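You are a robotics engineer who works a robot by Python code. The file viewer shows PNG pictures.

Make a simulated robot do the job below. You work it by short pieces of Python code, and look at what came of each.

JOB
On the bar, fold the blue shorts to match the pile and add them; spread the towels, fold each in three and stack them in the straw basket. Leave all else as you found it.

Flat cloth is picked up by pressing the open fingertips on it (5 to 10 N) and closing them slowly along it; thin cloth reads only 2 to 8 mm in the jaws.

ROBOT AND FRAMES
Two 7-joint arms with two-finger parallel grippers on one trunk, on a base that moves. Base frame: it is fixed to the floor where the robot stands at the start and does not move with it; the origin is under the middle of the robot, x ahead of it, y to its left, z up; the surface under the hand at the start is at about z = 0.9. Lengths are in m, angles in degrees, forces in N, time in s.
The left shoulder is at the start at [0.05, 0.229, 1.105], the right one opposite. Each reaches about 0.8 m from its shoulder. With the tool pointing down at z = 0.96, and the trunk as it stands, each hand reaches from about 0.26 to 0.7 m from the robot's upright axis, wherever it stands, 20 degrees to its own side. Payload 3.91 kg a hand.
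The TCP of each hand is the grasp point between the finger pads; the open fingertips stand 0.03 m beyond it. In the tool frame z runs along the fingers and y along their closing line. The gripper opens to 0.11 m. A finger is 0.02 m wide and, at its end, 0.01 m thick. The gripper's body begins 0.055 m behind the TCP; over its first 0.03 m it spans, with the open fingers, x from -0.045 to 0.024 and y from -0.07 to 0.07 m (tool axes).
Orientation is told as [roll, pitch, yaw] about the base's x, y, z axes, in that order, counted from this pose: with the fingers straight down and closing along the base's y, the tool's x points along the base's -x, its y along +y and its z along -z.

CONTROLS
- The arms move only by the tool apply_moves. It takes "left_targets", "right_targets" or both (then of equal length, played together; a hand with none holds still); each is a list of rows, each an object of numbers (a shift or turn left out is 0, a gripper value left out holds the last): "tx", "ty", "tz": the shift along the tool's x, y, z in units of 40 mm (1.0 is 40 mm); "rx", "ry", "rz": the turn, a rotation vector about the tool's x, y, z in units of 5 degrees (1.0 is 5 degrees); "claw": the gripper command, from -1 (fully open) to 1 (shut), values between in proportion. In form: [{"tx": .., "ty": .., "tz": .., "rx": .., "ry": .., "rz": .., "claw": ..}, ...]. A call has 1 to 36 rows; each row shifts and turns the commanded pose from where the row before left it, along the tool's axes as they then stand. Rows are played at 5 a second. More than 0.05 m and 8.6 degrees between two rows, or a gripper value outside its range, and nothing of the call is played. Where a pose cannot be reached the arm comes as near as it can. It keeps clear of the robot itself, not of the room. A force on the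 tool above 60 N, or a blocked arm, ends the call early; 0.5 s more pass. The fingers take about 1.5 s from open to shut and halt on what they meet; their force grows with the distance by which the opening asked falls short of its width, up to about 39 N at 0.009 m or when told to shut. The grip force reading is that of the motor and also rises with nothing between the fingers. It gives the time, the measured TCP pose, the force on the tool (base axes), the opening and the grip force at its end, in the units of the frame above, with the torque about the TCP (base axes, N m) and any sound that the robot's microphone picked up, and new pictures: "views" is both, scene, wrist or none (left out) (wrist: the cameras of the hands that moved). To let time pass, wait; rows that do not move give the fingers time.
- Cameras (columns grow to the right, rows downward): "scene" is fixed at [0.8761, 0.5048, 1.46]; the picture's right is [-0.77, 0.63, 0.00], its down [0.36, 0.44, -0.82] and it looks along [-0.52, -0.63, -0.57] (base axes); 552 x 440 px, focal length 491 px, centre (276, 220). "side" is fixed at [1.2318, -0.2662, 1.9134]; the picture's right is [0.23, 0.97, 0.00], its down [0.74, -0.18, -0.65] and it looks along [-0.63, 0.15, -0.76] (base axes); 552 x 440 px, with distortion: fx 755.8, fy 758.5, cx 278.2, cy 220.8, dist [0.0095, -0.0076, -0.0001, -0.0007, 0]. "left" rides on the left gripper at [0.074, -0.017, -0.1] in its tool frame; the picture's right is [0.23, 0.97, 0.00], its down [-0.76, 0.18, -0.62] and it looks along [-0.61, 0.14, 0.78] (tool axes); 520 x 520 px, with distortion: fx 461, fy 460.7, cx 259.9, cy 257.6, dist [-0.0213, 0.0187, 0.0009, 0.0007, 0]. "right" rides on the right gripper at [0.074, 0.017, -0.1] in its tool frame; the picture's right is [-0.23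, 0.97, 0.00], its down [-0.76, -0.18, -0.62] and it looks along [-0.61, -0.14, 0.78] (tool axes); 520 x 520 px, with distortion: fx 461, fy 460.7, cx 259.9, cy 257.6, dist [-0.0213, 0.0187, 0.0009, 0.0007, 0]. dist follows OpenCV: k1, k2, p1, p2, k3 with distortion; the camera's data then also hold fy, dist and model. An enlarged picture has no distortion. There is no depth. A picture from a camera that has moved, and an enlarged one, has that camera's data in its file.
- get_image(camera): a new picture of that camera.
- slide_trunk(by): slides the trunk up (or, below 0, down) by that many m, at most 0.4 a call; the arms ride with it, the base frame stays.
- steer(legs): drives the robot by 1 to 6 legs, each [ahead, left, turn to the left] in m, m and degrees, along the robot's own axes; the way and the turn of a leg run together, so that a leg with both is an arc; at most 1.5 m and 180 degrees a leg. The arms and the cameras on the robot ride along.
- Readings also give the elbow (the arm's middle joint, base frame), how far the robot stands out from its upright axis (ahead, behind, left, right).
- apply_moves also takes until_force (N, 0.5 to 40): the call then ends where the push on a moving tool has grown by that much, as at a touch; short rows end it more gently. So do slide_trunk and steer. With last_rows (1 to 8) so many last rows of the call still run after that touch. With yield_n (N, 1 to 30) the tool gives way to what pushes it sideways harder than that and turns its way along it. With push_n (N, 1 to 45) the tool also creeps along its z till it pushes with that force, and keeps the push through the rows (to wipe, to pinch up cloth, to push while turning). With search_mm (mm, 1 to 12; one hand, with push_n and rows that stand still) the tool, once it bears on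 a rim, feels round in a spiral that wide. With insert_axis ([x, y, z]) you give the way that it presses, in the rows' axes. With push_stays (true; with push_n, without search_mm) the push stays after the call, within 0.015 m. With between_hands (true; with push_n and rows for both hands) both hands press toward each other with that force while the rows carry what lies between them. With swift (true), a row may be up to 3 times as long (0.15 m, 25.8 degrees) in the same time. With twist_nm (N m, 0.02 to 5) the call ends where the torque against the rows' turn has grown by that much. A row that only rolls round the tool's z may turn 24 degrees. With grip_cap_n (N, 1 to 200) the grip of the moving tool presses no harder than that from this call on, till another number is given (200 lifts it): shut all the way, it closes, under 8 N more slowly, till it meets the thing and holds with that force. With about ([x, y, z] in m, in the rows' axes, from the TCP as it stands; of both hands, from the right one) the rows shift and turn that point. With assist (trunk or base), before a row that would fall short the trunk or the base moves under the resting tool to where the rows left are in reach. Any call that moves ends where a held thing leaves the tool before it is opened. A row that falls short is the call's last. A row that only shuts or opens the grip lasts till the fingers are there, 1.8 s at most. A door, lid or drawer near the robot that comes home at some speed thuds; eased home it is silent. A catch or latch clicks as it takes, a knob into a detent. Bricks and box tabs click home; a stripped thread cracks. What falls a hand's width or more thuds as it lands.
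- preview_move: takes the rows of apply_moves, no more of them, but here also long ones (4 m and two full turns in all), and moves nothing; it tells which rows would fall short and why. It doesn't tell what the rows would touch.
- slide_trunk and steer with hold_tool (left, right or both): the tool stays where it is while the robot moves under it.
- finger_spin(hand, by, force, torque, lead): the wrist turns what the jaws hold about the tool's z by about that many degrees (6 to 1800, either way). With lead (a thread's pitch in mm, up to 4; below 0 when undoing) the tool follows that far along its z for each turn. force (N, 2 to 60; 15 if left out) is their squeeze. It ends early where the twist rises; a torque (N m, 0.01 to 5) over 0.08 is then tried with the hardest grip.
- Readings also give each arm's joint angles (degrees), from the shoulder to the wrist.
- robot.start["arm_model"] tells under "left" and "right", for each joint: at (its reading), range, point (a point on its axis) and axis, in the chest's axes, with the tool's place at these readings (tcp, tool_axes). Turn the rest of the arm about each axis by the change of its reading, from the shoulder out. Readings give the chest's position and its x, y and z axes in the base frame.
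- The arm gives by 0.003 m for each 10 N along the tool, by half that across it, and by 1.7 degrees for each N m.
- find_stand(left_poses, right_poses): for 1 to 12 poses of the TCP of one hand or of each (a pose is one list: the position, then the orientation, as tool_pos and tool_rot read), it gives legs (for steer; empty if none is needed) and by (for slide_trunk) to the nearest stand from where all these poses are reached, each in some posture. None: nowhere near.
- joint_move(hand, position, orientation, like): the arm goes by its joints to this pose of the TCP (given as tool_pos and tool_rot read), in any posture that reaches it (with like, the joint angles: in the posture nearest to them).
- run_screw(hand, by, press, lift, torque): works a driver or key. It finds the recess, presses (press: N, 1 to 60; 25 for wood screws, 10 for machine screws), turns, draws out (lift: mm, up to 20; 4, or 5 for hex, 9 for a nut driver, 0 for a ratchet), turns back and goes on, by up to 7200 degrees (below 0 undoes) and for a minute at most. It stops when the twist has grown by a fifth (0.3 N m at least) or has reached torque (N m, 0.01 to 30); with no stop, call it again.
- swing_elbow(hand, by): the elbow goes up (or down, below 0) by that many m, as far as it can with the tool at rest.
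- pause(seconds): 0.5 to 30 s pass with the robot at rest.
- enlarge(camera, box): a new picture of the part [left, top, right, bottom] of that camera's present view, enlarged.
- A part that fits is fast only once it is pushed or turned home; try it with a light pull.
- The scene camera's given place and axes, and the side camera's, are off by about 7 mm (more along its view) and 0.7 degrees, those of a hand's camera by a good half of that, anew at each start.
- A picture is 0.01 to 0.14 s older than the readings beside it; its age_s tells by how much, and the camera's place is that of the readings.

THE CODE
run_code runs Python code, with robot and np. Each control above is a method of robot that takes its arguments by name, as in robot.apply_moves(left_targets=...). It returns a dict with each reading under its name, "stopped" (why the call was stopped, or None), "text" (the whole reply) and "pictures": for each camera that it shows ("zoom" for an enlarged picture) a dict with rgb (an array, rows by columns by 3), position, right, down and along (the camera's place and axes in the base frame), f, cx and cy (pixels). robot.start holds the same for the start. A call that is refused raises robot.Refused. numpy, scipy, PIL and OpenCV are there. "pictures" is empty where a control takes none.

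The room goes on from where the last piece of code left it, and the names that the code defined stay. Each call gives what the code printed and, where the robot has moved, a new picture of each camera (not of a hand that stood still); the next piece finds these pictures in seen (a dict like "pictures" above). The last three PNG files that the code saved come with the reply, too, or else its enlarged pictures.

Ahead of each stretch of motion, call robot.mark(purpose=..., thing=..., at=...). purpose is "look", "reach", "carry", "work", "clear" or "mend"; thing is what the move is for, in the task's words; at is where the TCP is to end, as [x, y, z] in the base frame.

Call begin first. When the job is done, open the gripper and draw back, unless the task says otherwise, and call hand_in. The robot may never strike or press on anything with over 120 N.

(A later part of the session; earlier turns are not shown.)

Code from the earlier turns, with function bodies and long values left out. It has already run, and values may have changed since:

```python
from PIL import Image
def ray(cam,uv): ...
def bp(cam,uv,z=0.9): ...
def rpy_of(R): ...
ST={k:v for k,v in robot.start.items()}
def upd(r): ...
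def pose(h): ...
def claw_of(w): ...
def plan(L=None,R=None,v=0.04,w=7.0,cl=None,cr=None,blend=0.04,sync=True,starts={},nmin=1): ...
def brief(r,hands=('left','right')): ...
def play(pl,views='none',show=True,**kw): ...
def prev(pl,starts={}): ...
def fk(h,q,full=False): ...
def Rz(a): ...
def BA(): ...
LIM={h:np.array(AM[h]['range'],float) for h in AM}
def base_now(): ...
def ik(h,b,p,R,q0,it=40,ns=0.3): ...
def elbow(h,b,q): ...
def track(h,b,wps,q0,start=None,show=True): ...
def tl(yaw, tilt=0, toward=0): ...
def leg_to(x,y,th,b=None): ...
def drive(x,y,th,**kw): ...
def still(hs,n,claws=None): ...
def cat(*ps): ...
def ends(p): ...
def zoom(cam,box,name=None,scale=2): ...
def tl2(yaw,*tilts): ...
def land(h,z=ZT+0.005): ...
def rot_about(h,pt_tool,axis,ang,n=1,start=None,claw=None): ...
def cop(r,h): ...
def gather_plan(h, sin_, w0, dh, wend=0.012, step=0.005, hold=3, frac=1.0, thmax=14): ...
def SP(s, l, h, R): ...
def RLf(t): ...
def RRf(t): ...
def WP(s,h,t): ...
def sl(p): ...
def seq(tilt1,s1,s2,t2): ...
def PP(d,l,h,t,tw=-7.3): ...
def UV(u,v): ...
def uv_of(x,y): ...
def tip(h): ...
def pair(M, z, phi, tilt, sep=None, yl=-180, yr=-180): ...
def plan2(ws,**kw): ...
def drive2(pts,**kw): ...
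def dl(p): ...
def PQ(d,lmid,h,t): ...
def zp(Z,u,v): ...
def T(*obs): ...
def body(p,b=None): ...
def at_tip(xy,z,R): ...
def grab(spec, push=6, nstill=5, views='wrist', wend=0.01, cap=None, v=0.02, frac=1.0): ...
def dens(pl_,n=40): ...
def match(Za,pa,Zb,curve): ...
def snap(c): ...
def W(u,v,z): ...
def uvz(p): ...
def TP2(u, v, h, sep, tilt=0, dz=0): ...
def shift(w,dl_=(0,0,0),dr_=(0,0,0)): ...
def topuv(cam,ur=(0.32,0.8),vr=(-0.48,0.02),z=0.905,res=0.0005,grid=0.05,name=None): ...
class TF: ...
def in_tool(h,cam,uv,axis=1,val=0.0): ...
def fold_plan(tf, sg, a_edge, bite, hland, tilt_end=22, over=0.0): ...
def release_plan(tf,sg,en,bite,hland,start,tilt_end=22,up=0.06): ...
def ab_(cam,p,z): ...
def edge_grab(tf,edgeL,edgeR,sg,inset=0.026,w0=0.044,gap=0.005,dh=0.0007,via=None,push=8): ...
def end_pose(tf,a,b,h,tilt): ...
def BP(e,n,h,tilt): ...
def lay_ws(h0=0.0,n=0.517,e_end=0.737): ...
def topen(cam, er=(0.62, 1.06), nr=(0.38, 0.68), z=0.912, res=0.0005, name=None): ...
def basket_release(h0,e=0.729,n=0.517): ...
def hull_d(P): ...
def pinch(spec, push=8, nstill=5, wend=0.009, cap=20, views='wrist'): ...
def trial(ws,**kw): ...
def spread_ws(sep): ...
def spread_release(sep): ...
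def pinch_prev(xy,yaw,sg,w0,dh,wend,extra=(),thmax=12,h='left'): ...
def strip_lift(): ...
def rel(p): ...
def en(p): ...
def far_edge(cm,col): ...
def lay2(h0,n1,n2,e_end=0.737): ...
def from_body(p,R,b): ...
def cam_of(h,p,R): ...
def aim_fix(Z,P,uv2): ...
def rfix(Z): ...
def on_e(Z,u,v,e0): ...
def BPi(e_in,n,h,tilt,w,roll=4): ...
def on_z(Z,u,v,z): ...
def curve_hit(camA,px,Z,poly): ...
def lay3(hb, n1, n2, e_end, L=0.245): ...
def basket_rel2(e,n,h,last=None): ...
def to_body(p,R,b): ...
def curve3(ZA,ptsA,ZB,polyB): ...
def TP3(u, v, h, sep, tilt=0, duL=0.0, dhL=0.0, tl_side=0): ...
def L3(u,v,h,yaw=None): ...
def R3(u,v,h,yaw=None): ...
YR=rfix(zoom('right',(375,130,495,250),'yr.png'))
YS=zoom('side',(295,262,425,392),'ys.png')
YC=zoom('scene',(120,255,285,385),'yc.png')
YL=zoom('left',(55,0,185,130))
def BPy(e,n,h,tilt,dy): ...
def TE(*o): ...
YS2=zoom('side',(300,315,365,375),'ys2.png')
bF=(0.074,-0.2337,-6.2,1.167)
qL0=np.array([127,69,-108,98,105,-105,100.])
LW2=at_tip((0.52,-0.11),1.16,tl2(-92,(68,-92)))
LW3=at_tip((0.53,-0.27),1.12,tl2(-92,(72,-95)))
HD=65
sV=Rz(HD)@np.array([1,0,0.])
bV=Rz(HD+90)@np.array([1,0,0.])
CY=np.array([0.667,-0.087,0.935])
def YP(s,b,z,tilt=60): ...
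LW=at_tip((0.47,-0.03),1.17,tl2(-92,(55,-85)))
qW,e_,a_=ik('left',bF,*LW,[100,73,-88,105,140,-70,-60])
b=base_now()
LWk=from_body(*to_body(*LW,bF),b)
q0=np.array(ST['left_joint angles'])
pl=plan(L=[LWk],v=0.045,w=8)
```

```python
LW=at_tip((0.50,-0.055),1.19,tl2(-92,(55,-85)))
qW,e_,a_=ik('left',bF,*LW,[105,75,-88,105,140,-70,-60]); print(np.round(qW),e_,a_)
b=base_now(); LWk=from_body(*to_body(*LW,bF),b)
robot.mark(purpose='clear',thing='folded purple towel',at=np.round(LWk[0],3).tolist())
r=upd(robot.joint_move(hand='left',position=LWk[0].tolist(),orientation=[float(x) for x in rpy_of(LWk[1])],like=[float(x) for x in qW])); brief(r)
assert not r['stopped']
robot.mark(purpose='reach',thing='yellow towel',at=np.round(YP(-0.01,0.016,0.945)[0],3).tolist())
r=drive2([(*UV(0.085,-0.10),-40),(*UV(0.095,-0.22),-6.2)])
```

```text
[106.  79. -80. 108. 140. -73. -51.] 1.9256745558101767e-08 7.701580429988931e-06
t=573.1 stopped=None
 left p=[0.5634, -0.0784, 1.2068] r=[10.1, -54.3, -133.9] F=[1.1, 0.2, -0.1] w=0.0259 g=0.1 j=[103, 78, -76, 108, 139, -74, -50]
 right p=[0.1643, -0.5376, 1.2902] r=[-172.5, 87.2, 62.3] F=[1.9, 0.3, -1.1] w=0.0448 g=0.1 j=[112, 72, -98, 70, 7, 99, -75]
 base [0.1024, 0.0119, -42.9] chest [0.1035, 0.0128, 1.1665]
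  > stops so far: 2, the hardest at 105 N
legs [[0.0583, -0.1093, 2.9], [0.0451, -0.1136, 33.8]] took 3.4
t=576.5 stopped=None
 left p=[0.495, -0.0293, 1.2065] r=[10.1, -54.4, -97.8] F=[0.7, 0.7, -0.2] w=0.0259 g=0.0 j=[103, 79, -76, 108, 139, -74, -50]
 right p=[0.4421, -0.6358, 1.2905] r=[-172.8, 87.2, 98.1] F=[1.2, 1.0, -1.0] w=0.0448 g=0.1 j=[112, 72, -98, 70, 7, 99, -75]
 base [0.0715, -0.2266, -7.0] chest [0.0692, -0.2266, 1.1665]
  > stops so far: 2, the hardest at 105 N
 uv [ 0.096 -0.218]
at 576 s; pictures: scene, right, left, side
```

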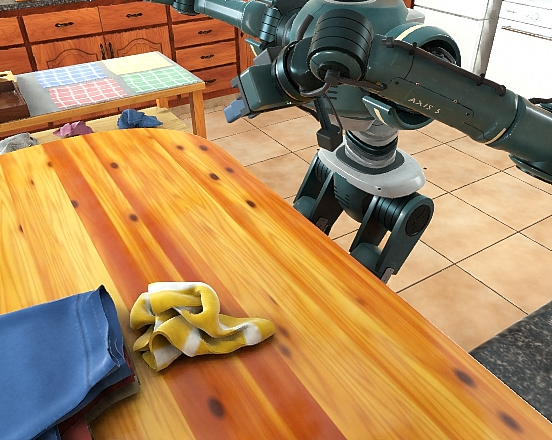

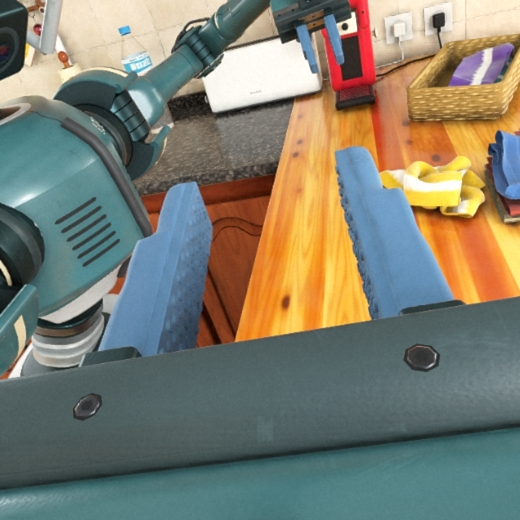

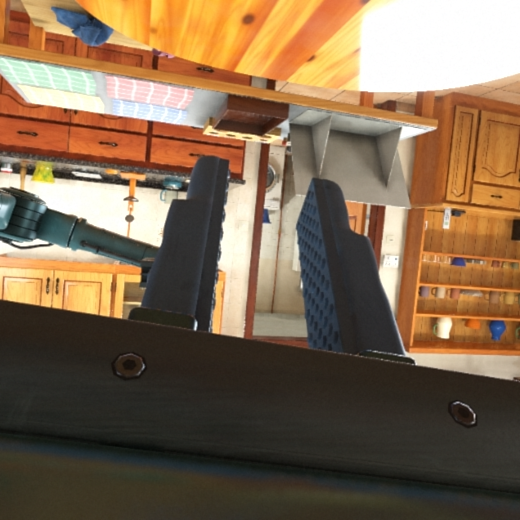

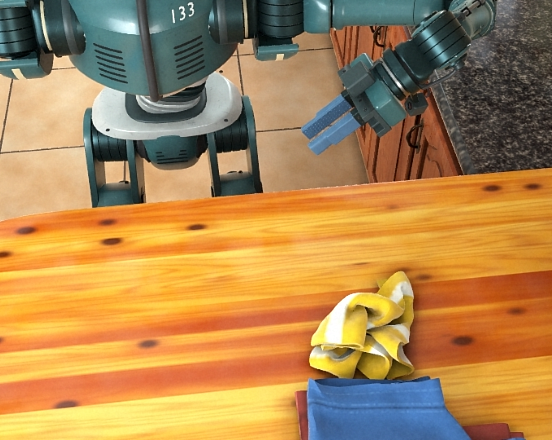

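```python
def YQ(s,b,z,w,tilt=60):
    R=tl2(HD-90,(tilt,HD)); Q=CY+s*sV+b*bV; Q[2]=z
    return (Q+R@np.array([0,w/2,-0.03]),R)
w0=0.044
ws=[at_tip((0.55,-0.33),1.10,tl2(-50,(66,78))),YQ(-0.07,0.016,0.955,w0),YQ(-0.018,0.016,0.929,w0)]
pl=plan(R=ws,v=0.035,w=6,cr=claw_of(w0),blend=0.05); r=prev(pl); assert 'short' not in r['text']
for p,R,_ in pl['right'][::2]: print(np.round(p,3),np.round(p+R@[0.074,0.017,-0.1],3),np.round(p+R@[0,-0.07,-0.055],3))
robot.mark(purpose='reach',thing='yellow towel',at=np.round(YQ(0.016,0.016,0.955,0.004)[0],3).tolist())
r=play(pl,views='wrist')
ZS=zoom('side',(275,305,355,375),'zs.png')
Rc=snap('right'); Image.fromarray(Rc['rgb']).resize((1040,1040),Image.LANCZOS).save('r.png')
```

```text
20 rows: every row is in reach
[ 0.447 -0.622  1.282] [ 0.463 -0.723  1.354] [ 0.378 -0.678  1.278]
[ 0.467 -0.567  1.246] [ 0.469 -0.66   1.33 ] [ 0.399 -0.623  1.237]
[ 0.488 -0.512  1.211] [ 0.474 -0.596  1.303] [ 0.421 -0.569  1.196]
[ 0.508 -0.457  1.176] [ 0.477 -0.531  1.272] [ 0.444 -0.515  1.156]
[ 0.528 -0.402  1.141] [ 0.481 -0.466  1.238] [ 0.467 -0.462  1.116]
[ 0.548 -0.346  1.106] [ 0.485 -0.401  1.199] [ 0.492 -0.409  1.077]
[ 0.568 -0.291  1.071] [ 0.493 -0.34   1.159] [ 0.518 -0.357  1.04 ]
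[ 0.588 -0.235  1.037] [ 0.502 -0.279  1.116] [ 0.544 -0.305  1.004]
[ 0.609 -0.179  1.003] [ 0.512 -0.22   1.072] [ 0.571 -0.253  0.969]
[ 0.632 -0.124  0.971] [ 0.532 -0.164  1.035] [ 0.597 -0.199  0.938]
t=580.8 stopped=None
 right p=[0.6394, -0.1095, 0.9627] r=[60.1, 0.3, -24.9] F=[0.0, 1.0, -0.9] w=0.0448 g=0.0 j=[89, 2, -111, 67, -50, 13, -125]
 base [0.0715, -0.2269, -7.0] chest [0.0695, -0.2269, 1.1663]
  > right joints allow a turn about the tool's z of: [360.0, -60.0]
  > stops so far: 2, the hardest at 105 N
at 581 s; pictures: scene, right, side, zs.png, r.png
```

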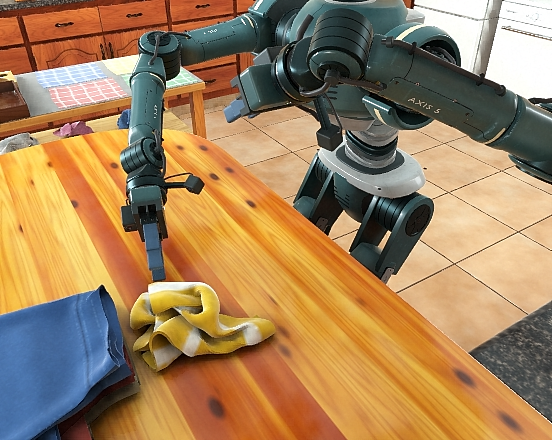

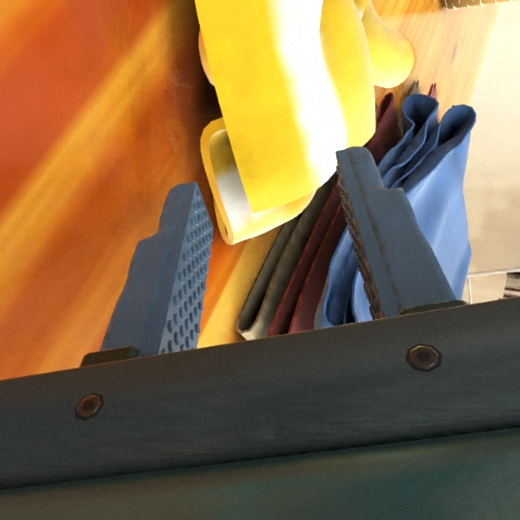

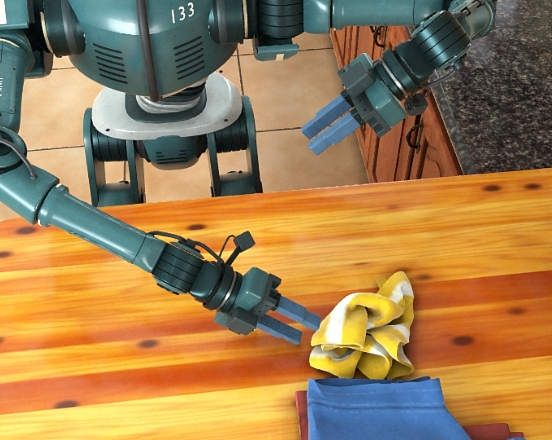

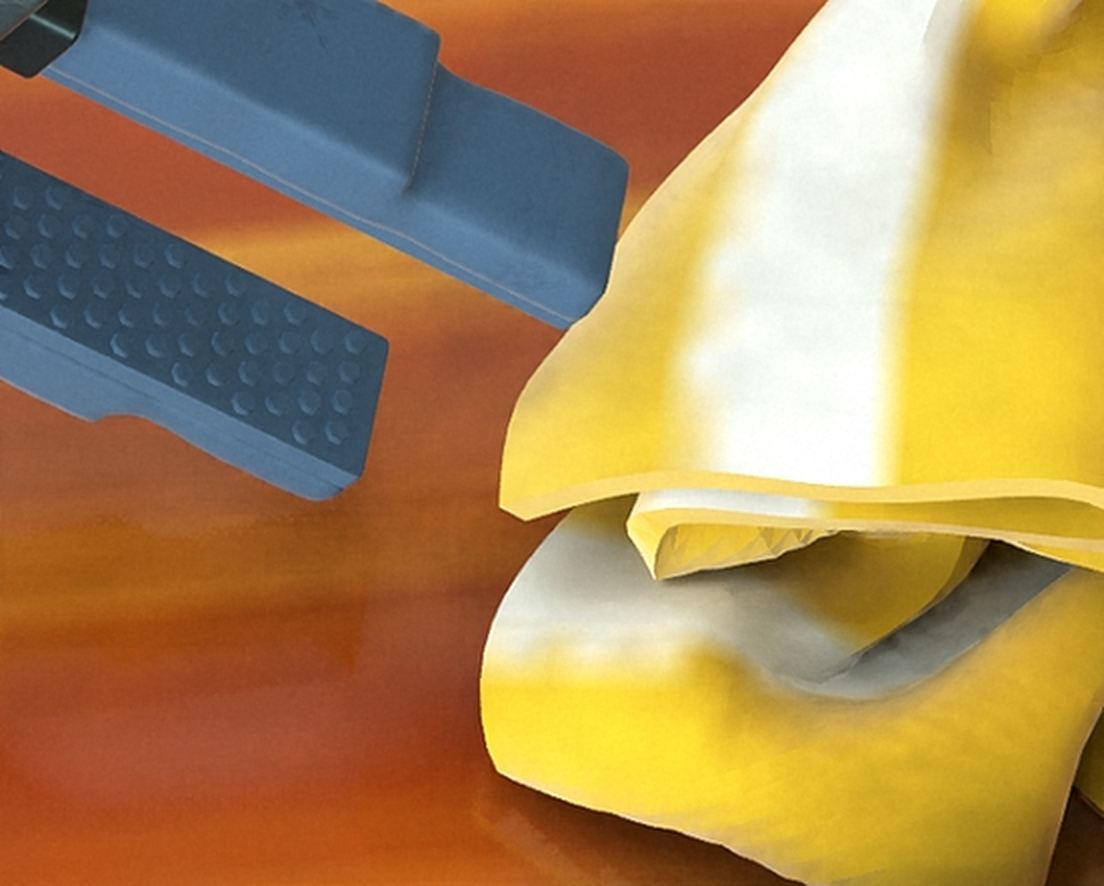

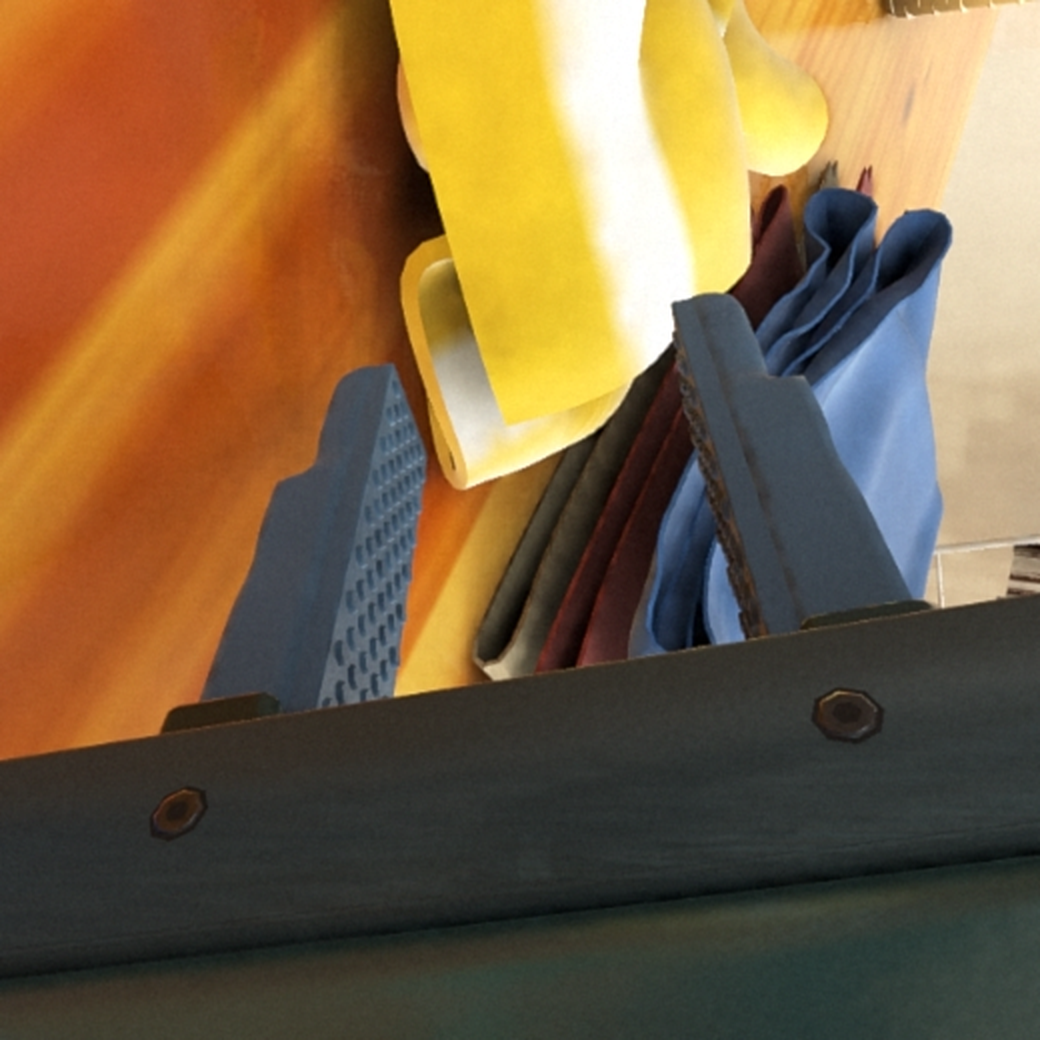

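```python
def sb(P): d=np.array(P)-CY; return np.round([d@sV,d@bV,P[2]],4)
Rf=rfix(Rc)
for nm,a,b_ in(('corner',(502,508),(506,423)),('finger far corner',(362,474),(427,463)),('finger near corner',(389,342),(392,364)),('loop tip',(497,770),(462,488))):
    for cam in(Rc,Rf):
        P,e=T(zp(ZS,*a),zp(cam,*b_)); print(nm,sb(P),e)
p,R=pose('right'); w=ST['right_grip_width']
print('told',sb(p+R@[-0.01,-w/2,0.03]),sb(p+R@[0.01,-w/2,0.03]))
cs=curve3(ZS,[(505,440),(525,388),(570,335),(610,280),(650,200),(750,100)],Rc,[(506,423),(485,360),(465,300),(447,235),(428,165),(405,70),(390,0)])
print([sb(c) for c in cs])
for p_ in((403,280),(420,245),(445,235),(410,330),(430,400)):
    print(p_,[sb(bp(Rc,(p_[0]/2,p_[1]/2),z)) for z in(0.905,0.915,0.925)])
```

```text
corner [6.000e-04 1.600e-03 9.324e-01] 0.0
corner [-0.      0.001   0.9324] 0.7
finger far corner [-0.0173  0.0052  0.9278] 0.5
finger far corner [-0.0179  0.0047  0.9278] 1.2
finger near corner [-0.0171  0.0246  0.9272] 0.0
finger near corner [-0.0175  0.0241  0.9272] 0.6
loop tip [ 0.0047 -0.0211  0.9118] 0.2
loop tip [ 0.0041 -0.0217  0.9118] 0.6
told [-0.0172  0.0057  0.9283] [-0.0172  0.0257  0.9284]
(505, 440) [ 0.6574 -0.0833  0.9332] 0.1 [494. 388.]
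(525, 388) [ 0.6503 -0.0789  0.9319] 0.1 [480. 344.]
(570, 335) [ 0.6424 -0.071   0.9285] 0.0 [459. 279.]
(610, 280) [ 0.6346 -0.0638  0.926 ] 0.0 [442. 216.]
(650, 200) [ 0.6238 -0.0557  0.9244] 0.0 [420. 133.]
(750, 100) [ 0.6101 -0.0395  0.9193] 0.8 [390.   0.]
[array([-7.000e-04,  1.030e-02,  9.332e-01]), array([3.000e-04, 1.860e-02, 9.319e-01]), array([0.0041, 0.0291, 0.9285]), array([0.0073, 0.0392, 0.926 ]), array([0.0101, 0.0524, 0.9244]), array([0.019 , 0.0716, 0.9193])]
(403, 280) [array([0.0154, 0.0227, 0.905 ]), array([0.0048, 0.0283, 0.915 ]), array([-0.0059,  0.0339,  0.925 ])]
(420, 245) [array([0.0234, 0.0263, 0.905 ]), array([0.0121, 0.0316, 0.915 ]), array([9.00e-04, 3.69e-02, 9.25e-01])]
(445, 235) [array([0.0318, 0.0245, 0.905 ]), array([0.0199, 0.03  , 0.915 ]), array([0.0079, 0.0354, 0.925 ])]
(410, 330) [array([0.0126, 0.0129, 0.905 ]), array([0.0022, 0.0194, 0.915 ]), array([-0.0081,  0.0258,  0.925 ])]
(430, 400) [array([ 0.0115, -0.0033,  0.905 ]), array([0.0012, 0.0044, 0.915 ]), array([-0.0091,  0.0122,  0.925 ])]
at 581 s; pictures: none, as the robot has not moved
```

```python
ws=[YQ(-0.003,0.016,0.9245,w0),YQ(0.009,0.016,0.925,w0),YQ(0.0105,0.016,0.938,w0),YQ(0.0135,0.016,0.950,w0)]
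pl=plan(R=ws,v=0.008,w=6,cr=claw_of(w0),blend=0.004); r=prev(pl); assert 'short' not in r['text']
r=play(pl,views='wrist')
ZS=zoom('side',(280,300,360,370),'zs.png')
Rc=snap('right'); Image.fromarray(Rc['rgb']).resize((1040,1040),Image.LANCZOS).save('r.png')
```

```text
8 rows: every row is in reach
t=582.9 stopped=None
 right p=[0.6518, -0.0819, 0.9846] r=[60.0, -0.3, -24.9] F=[0.4, 0.8, -1.1] w=0.0448 g=0.0 j=[91, -4, -110, 60, -46, 16, -127]
 base [0.0715, -0.2269, -7.0] chest [0.0695, -0.227, 1.1673]
  > right joints allow a turn about the tool's z of: [360.0, -60.0]
  > stops so far: 2, the hardest at 105 N
at 583 s; pictures: scene, right, side, zs.png, r.png
```

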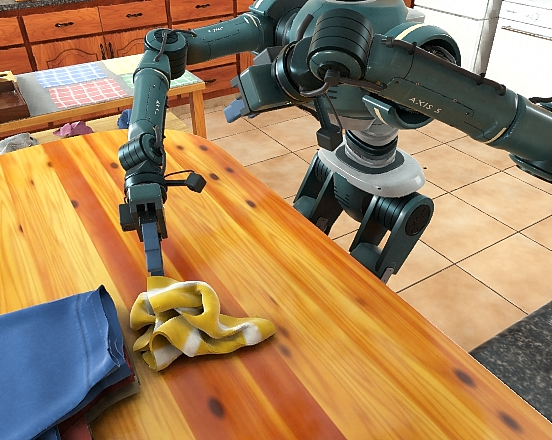

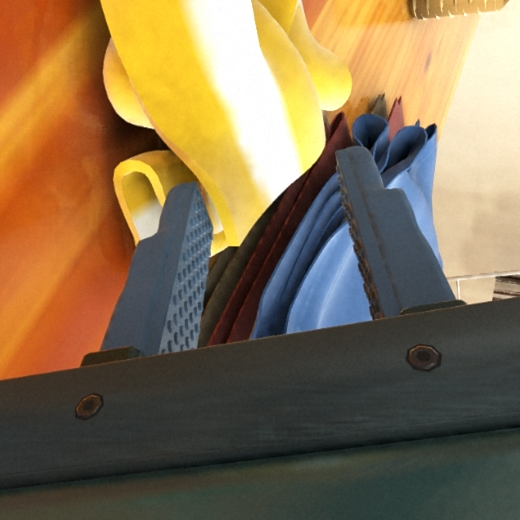

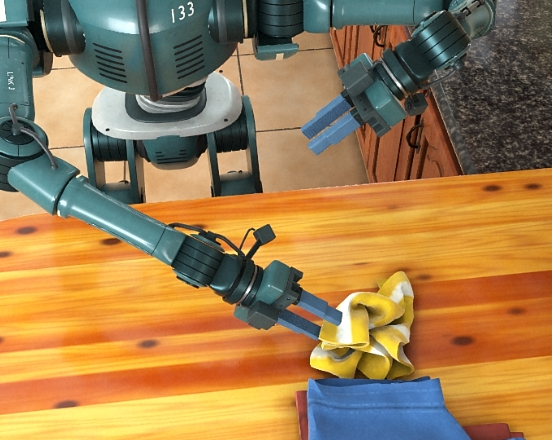

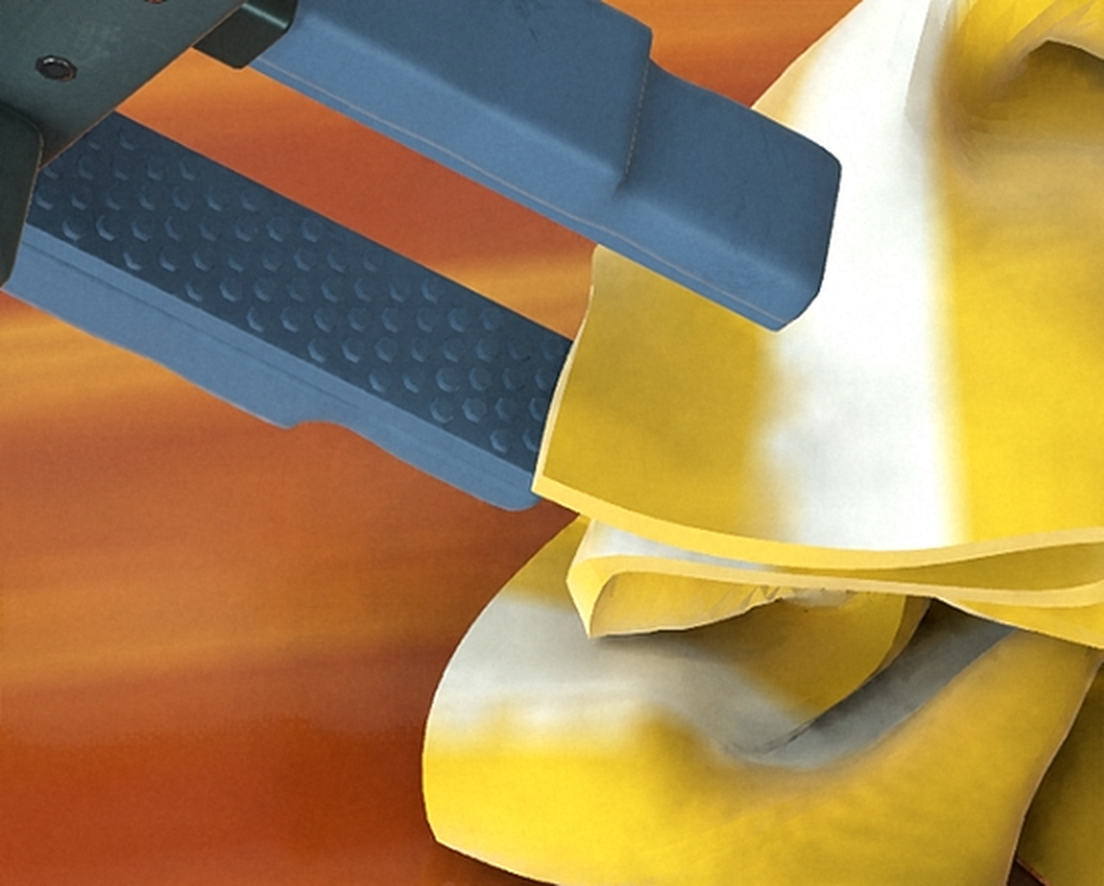

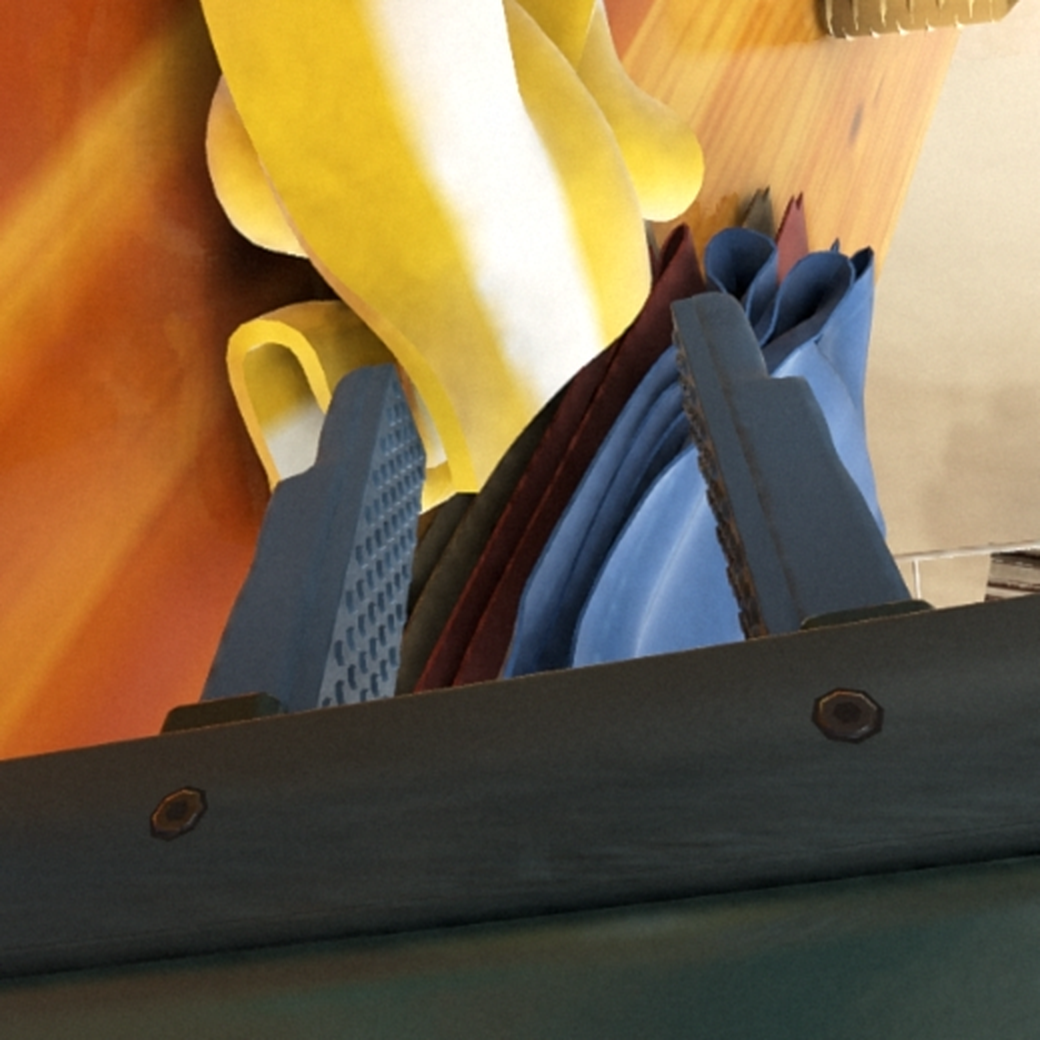

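```python
P,e=T(zp(ZS,540,478),zp(Rc,478,491)); print('corner top',sb(P),e)
P,e=T(zp(ZS,533,492),zp(Rc,455,491)); print('corner bottom',sb(P),e)
p,R=pose('right'); w=ST['right_grip_width']
print('told',sb(p+R@[-0.01,-w/2,0.03]),sb(p+R@[0.01,-w/2,0.03]))
cs=curve3(ZS,[(552,420),(572,350),(592,290),(595,250)],Rc,[(478,491),(465,440),(440,390),(400,335),(350,290),(305,245),(262,165)])
print([sb(c) for c in cs])
cs=curve3(ZS,[(620,513),(700,533),(780,546),(900,550)],Rc,[(478,491),(500,460),(535,415),(575,375),(610,345),(645,305)])
print([sb(c) for c in cs])
# second layer: assume the same b as before
for q_ in((567,580),(590,555),(592,635),(660,560),(760,573)):
    d=ray(ZS,(q_[0]/2,q_[1]/2)); t=(-0.0015-(ZS['position']-CY)@bV)/(d@bV); print(q_,sb(ZS['position']+t*d))
print(sb([0.6759,-0.0735,0.94]),sb([0.6737,-0.0687,0.9226]))
```

```text
corner top [1.200e-02 3.000e-04 9.591e-01] 0.1
corner bottom [1.10e-02 6.00e-04 9.55e-01] 0.1
told [0.013  0.0058 0.9503] [0.013  0.0258 0.9501]
(552, 420) [ 0.665  -0.0728  0.9597] 0.0 [469. 458.]
(572, 350) [ 0.6553 -0.0676  0.9578] 0.0 [445. 399.]
(592, 290) [ 0.6437 -0.0617  0.9509] 0.0 [389. 325.]
(595, 250) [ 0.6334 -0.0581  0.9429] 0.0 [324. 264.]
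[array([0.012 , 0.0078, 0.9597]), array([0.0126, 0.0188, 0.9578]), array([0.0131, 0.0318, 0.9509]), array([0.012 , 0.0427, 0.9429])]
(620, 513) [ 0.6772 -0.068   0.9568] 0.1 [496. 465.]
(700, 533) [ 0.6815 -0.0595  0.9561] 0.0 [519. 435.]
(780, 546) [ 0.6853 -0.0511  0.956 ] 0.0 [542. 408.]
(900, 550) [ 0.6903 -0.0384  0.9583] 0.0 [583. 368.]
[array([ 0.0215, -0.0012,  0.9568]), array([ 0.0311, -0.0015,  0.9561]), array([ 0.0403, -0.0014,  0.956 ]), array([ 5.390e-02, -6.000e-04,  9.583e-01])]
(567, 580) [ 0.0161 -0.0015  0.9407]
(590, 555) [ 0.0185 -0.0015  0.9471]
(592, 635) [ 0.0195 -0.0015  0.9294]
(660, 560) [ 0.0267 -0.0015  0.9486]
(760, 573) [ 0.0383 -0.0015  0.9496]
[ 0.016  -0.0024  0.94  ] [0.0194 0.0017 0.9226]
at 583 s; pictures: none, as the robot has not moved
```

```python
ws=[YQ(0.0185,0.0155,0.9515,w0,68),YQ(0.026,0.015,0.956,w0,74),YQ(0.033,0.015,0.960,w0,75)]
for p,R in ws: print(np.round(p+R@[0,-0.07,-0.055],3))
pl=plan(R=ws,v=0.012,w=3.5,cr=claw_of(w0),blend=0.004); r=prev(pl); assert 'short' not in r['text']
r=play(pl,views='wrist')
ZS=zoom('side',(285,300,365,370),'zs.png')
Rc=snap('right'); Image.fromarray(Rc['rgb']).resize((1040,1040),Image.LANCZOS).save('r.png')
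```

```text
[ 0.62  -0.151  0.939]
[ 0.624 -0.143  0.933]
[ 0.627 -0.136  0.936]
6 rows: every row is in reach
t=584.6 stopped=None
 right p=[0.6582, -0.0725, 0.9895] r=[74.8, -0.1, -25.1] F=[0.6, 1.3, -1.3] w=0.0448 g=0.1 j=[74, -2, -90, 58, -50, 13, -146]
 base [0.0715, -0.2269, -7.0] chest [0.0694, -0.227, 1.1673]
  > right joints allow a turn about the tool's z of: [360.0, -40.0]
  > stops so far: 2, the hardest at 105 N
at 585 s; pictures: scene, right, side, zs.png, r.png
```

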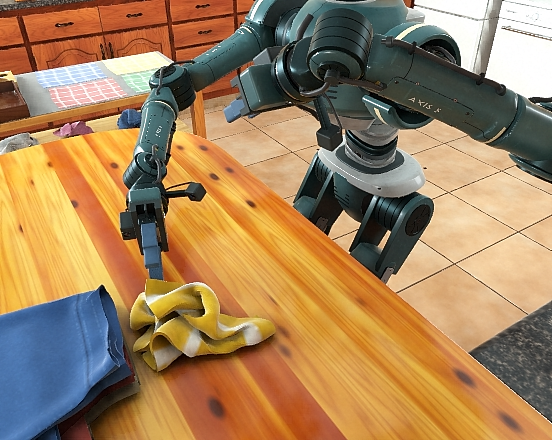

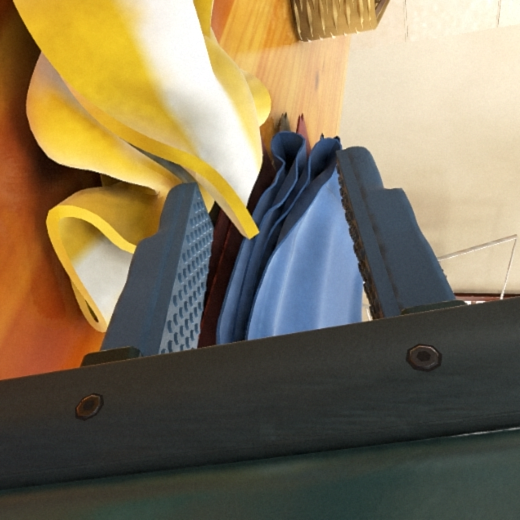

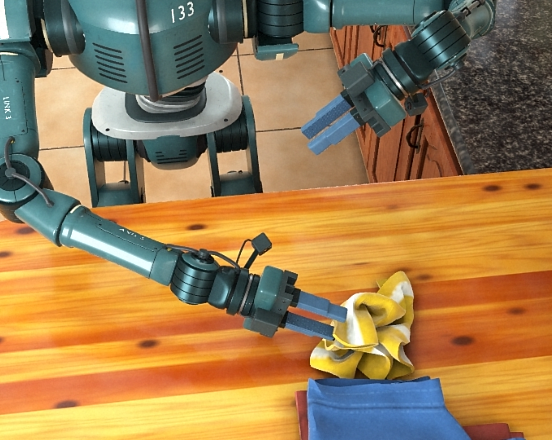

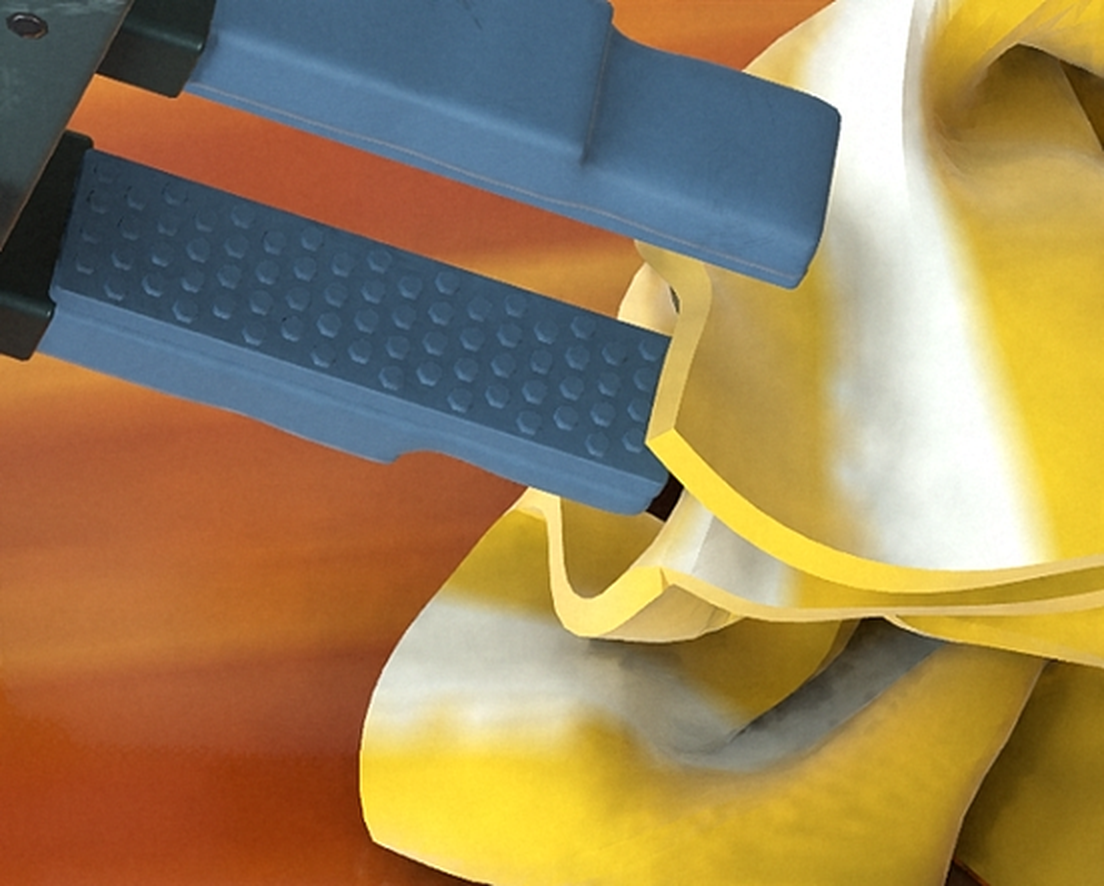

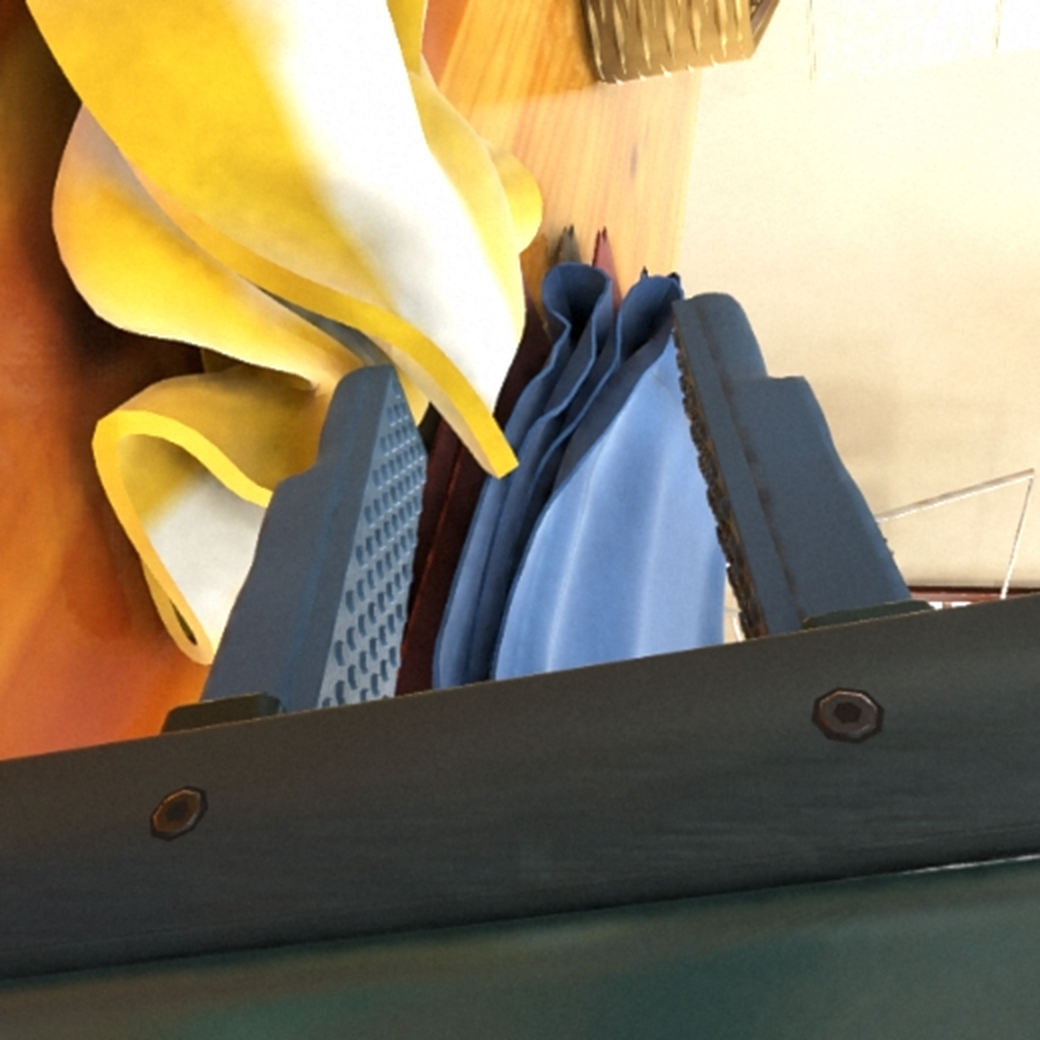

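```python
np.set_printoptions(suppress=True)
P,e=T(zp(ZS,675,430),zp(Rc,518,465)); print('corner top',sb(P),e)
P,e=T(zp(ZS,647,442),zp(Rc,498,478)); print('corner bottom',sb(P),e)
p,R=pose('right'); w=ST['right_grip_width']
print('told',sb(p+R@[-0.01,-w/2,0.03]),sb(p+R@[0.01,-w/2,0.03]))
cs=curve3(ZS,[(690,380),(705,330),(710,290),(690,265)],Rc,[(518,465),(490,410),(450,360),(400,318),(350,297),(270,258),(200,212)])
print([sb(c) for c in cs])
cs=curve3(ZS,[(720,475),(780,525),(850,558),(930,570),(1050,562)],Rc,[(518,465),(500,420),(495,410),(510,365),(525,320),(520,270)])
print([sb(c) for c in cs])
for q_ in((660,570),(600,600),(560,590),(548,505),(735,605),(850,610)):
    d=ray(ZS,(q_[0]/2,q_[1]/2)); t=(-0.0015-(ZS['position']-CY)@bV)/(d@bV); print(q_,sb(ZS['position']+t*d))
ZC=zoom('scene',(130,262,200,322),'zc.png')
```

```text
corner top [0.034 0.001 0.975] 0.2
corner bottom [0.031  0.0005 0.9721] 0.3
told [0.0325 0.004  0.96  ] [0.0325 0.024  0.96  ]
(690, 380) [ 0.673  -0.0515  0.9727] 0.0 [495. 421.]
(705, 330) [ 0.6648 -0.0472  0.969 ] 0.1 [461. 374.]
(710, 290) [ 0.6561 -0.0436  0.9631] 0.0 [411. 328.]
(690, 265) [ 0.6528 -0.0452  0.9641] 0.0 [406. 323.]
[array([0.0347, 0.0096, 0.9727]), array([0.0351, 0.0188, 0.969 ]), array([0.0347, 0.0282, 0.9631]), array([0.0319, 0.0305, 0.9641])]
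(720, 475) [ 0.6856 -0.0517  0.972 ] 0.1 [515. 457.]
(780, 525) [ 0.6914 -0.046   0.9683] 0.1 [510. 446.]
(850, 558) [ 0.6949 -0.0385  0.9638] 0.0 [501. 422.]
(930, 570) [ 0.6973 -0.0295  0.9617] 0.0 [502. 390.]
(1050, 562) [ 0.6999 -0.0161  0.9623] 0.1 [517. 343.]
[array([ 0.0399, -0.0019,  0.972 ]), array([ 0.0475, -0.0048,  0.9683]), array([ 0.0557, -0.0048,  0.9638]), array([ 0.0649, -0.0032,  0.9617]), array([0.0782, 0.0001, 0.9623])]
(660, 570) [ 0.0342 -0.0015  0.9489]
(600, 600) [ 0.0275 -0.0015  0.94  ]
(560, 590) [ 0.0228 -0.0015  0.9407]
(548, 505) [ 0.0206 -0.0015  0.9587]
(735, 605) [ 0.0432 -0.0015  0.9441]
(850, 610) [ 0.0564 -0.0015  0.9473]
at 585 s; pictures: zc.png
```

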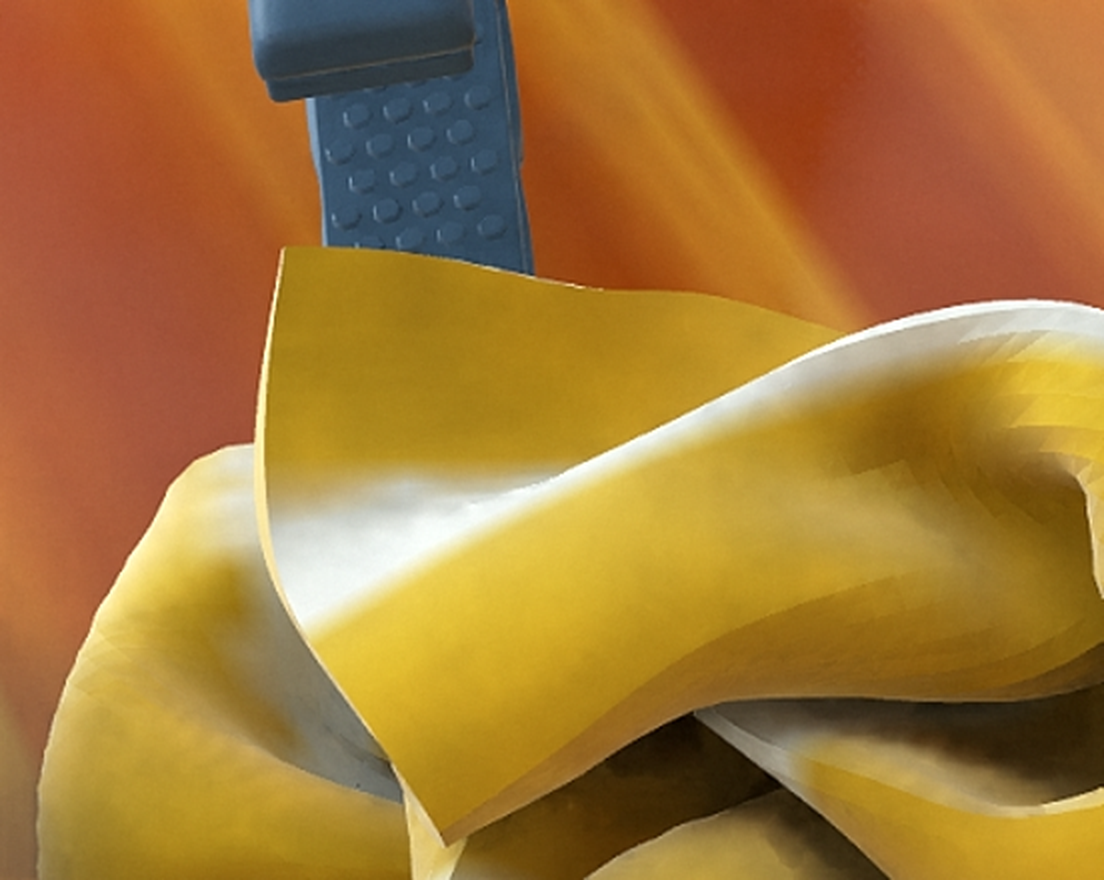

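```python
tl_=np.linspace(75,10,10)[1:]; wv=np.linspace(0.044,0.025,10)[1:]; zz=np.linspace(0.960,0.958,10)[1:]; bb=np.linspace(0.014,0.011,10)[1:]
pl={'right':[(*YQ(0.0318,b_,z_,w_,t_),claw_of(w_)) for t_,w_,z_,b_ in zip(tl_,wv,zz,bb)]}
r=prev(pl); assert 'short' not in r['text']
r=play(pl,views='wrist')
ZS=zoom('side',(295,300,375,370),'zs.png')
ZC=zoom('scene',(125,255,205,325),'zc.png')
Rc=snap('right'); Image.fromarray(Rc['rgb']).resize((1040,1040),Image.LANCZOS).save('r.png')
```

```text
9 rows: right hand would fall short: row 6, 7, 8, 9 (row 6: joint 2 at its end (1 is at the shoulder); short by 0.003 m and 7.0 degrees; no clear posture reaches the last pose from here; it does with the base 0.141 m ahead and 0.141 to the left; with assist the robot looks for a place from which the rows are in reach)
Traceback (most recent call last):
  File "code225", line 4, in <module>
    r=prev(pl); assert 'short' not in r['text']
                       ^^^^^^^^^^^^^^^^^^^^^^^^
AssertionError
at 585 s; pictures: scene, side
```

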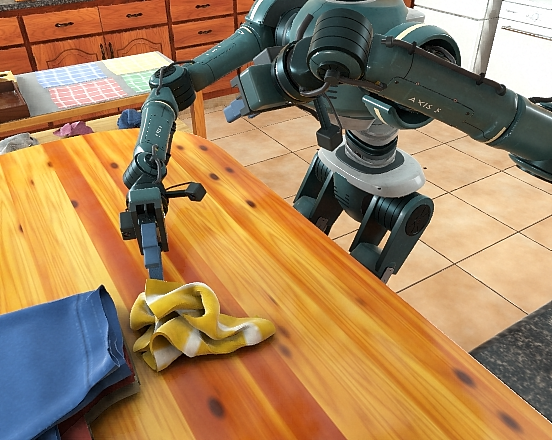

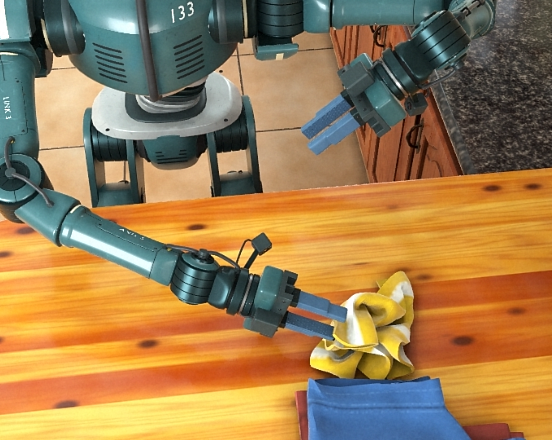

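```python
b=base_now(); q0=np.array(ST['right_joint angles'])
def YQ2(s,b_,z,w,tilt,side=0,dy=0):
    R=tl2(HD+dy-90,(side,HD+dy-90),(tilt,HD+dy)); Q=CY+s*sV+b_*bV; Q[2]=z
    return (Q+R@np.array([0,w/2,-0.03]),R)
for dy in(0,20):
  for side in(0,15,25,35):
    o=[]
    for t_ in(40,32,25,18,10):
        q,e,a=ik('right',b,*YQ2(0.032,0.012,0.958,0.025,t_,side,dy),q0,it=60); o.append('%d:q2=%d q4=%d e=%.3f'%(t_,q[1],q[3],e))
    print(dy,side,o)
```

```text
0 0 ['40:q2=-19 q4=33 e=0.000', '32:q2=-21 q4=32 e=0.015', '25:q2=-21 q4=33 e=0.031', '18:q2=-21 q4=34 e=0.047', '10:q2=-21 q4=36 e=0.064']
0 15 ['40:q2=-17 q4=50 e=0.000', '32:q2=-21 q4=42 e=0.005', '25:q2=-21 q4=42 e=0.025', '18:q2=-21 q4=41 e=0.046', '10:q2=-21 q4=40 e=0.069']
0 25 ['40:q2=-21 q4=71 e=0.050', '32:q2=-21 q4=67 e=0.067', '25:q2=-21 q4=65 e=0.080', '18:q2=-21 q4=64 e=0.093', '10:q2=-21 q4=67 e=0.108']
0 35 ['40:q2=-21 q4=74 e=0.068', '32:q2=-21 q4=76 e=0.073', '25:q2=-21 q4=78 e=0.078', '18:q2=-21 q4=51 e=0.059', '10:q2=-21 q4=50 e=0.082']
20 0 ['40:q2=-21 q4=24 e=0.017', '32:q2=-21 q4=27 e=0.028', '25:q2=-21 q4=29 e=0.038', '18:q2=-21 q4=32 e=0.051', '10:q2=-21 q4=35 e=0.067']
20 15 ['40:q2=-16 q4=41 e=0.000', '32:q2=-21 q4=34 e=0.003', '25:q2=-21 q4=37 e=0.018', '18:q2=-21 q4=38 e=0.034', '10:q2=-21 q4=41 e=0.049']
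20 25 ['40:q2=-15 q4=54 e=0.000', '32:q2=-18 q4=47 e=0.000', '25:q2=-21 q4=43 e=0.005', '18:q2=-21 q4=43 e=0.026', '10:q2=-21 q4=44 e=0.049']
20 35 ['40:q2=-21 q4=69 e=0.037', '32:q2=-17 q4=56 e=0.000', '25:q2=-21 q4=68 e=0.063', '18:q2=-21 q4=68 e=0.076', '10:q2=-21 q4=67 e=0.091']
at 585 s; pictures: none, as the robot has not moved
```

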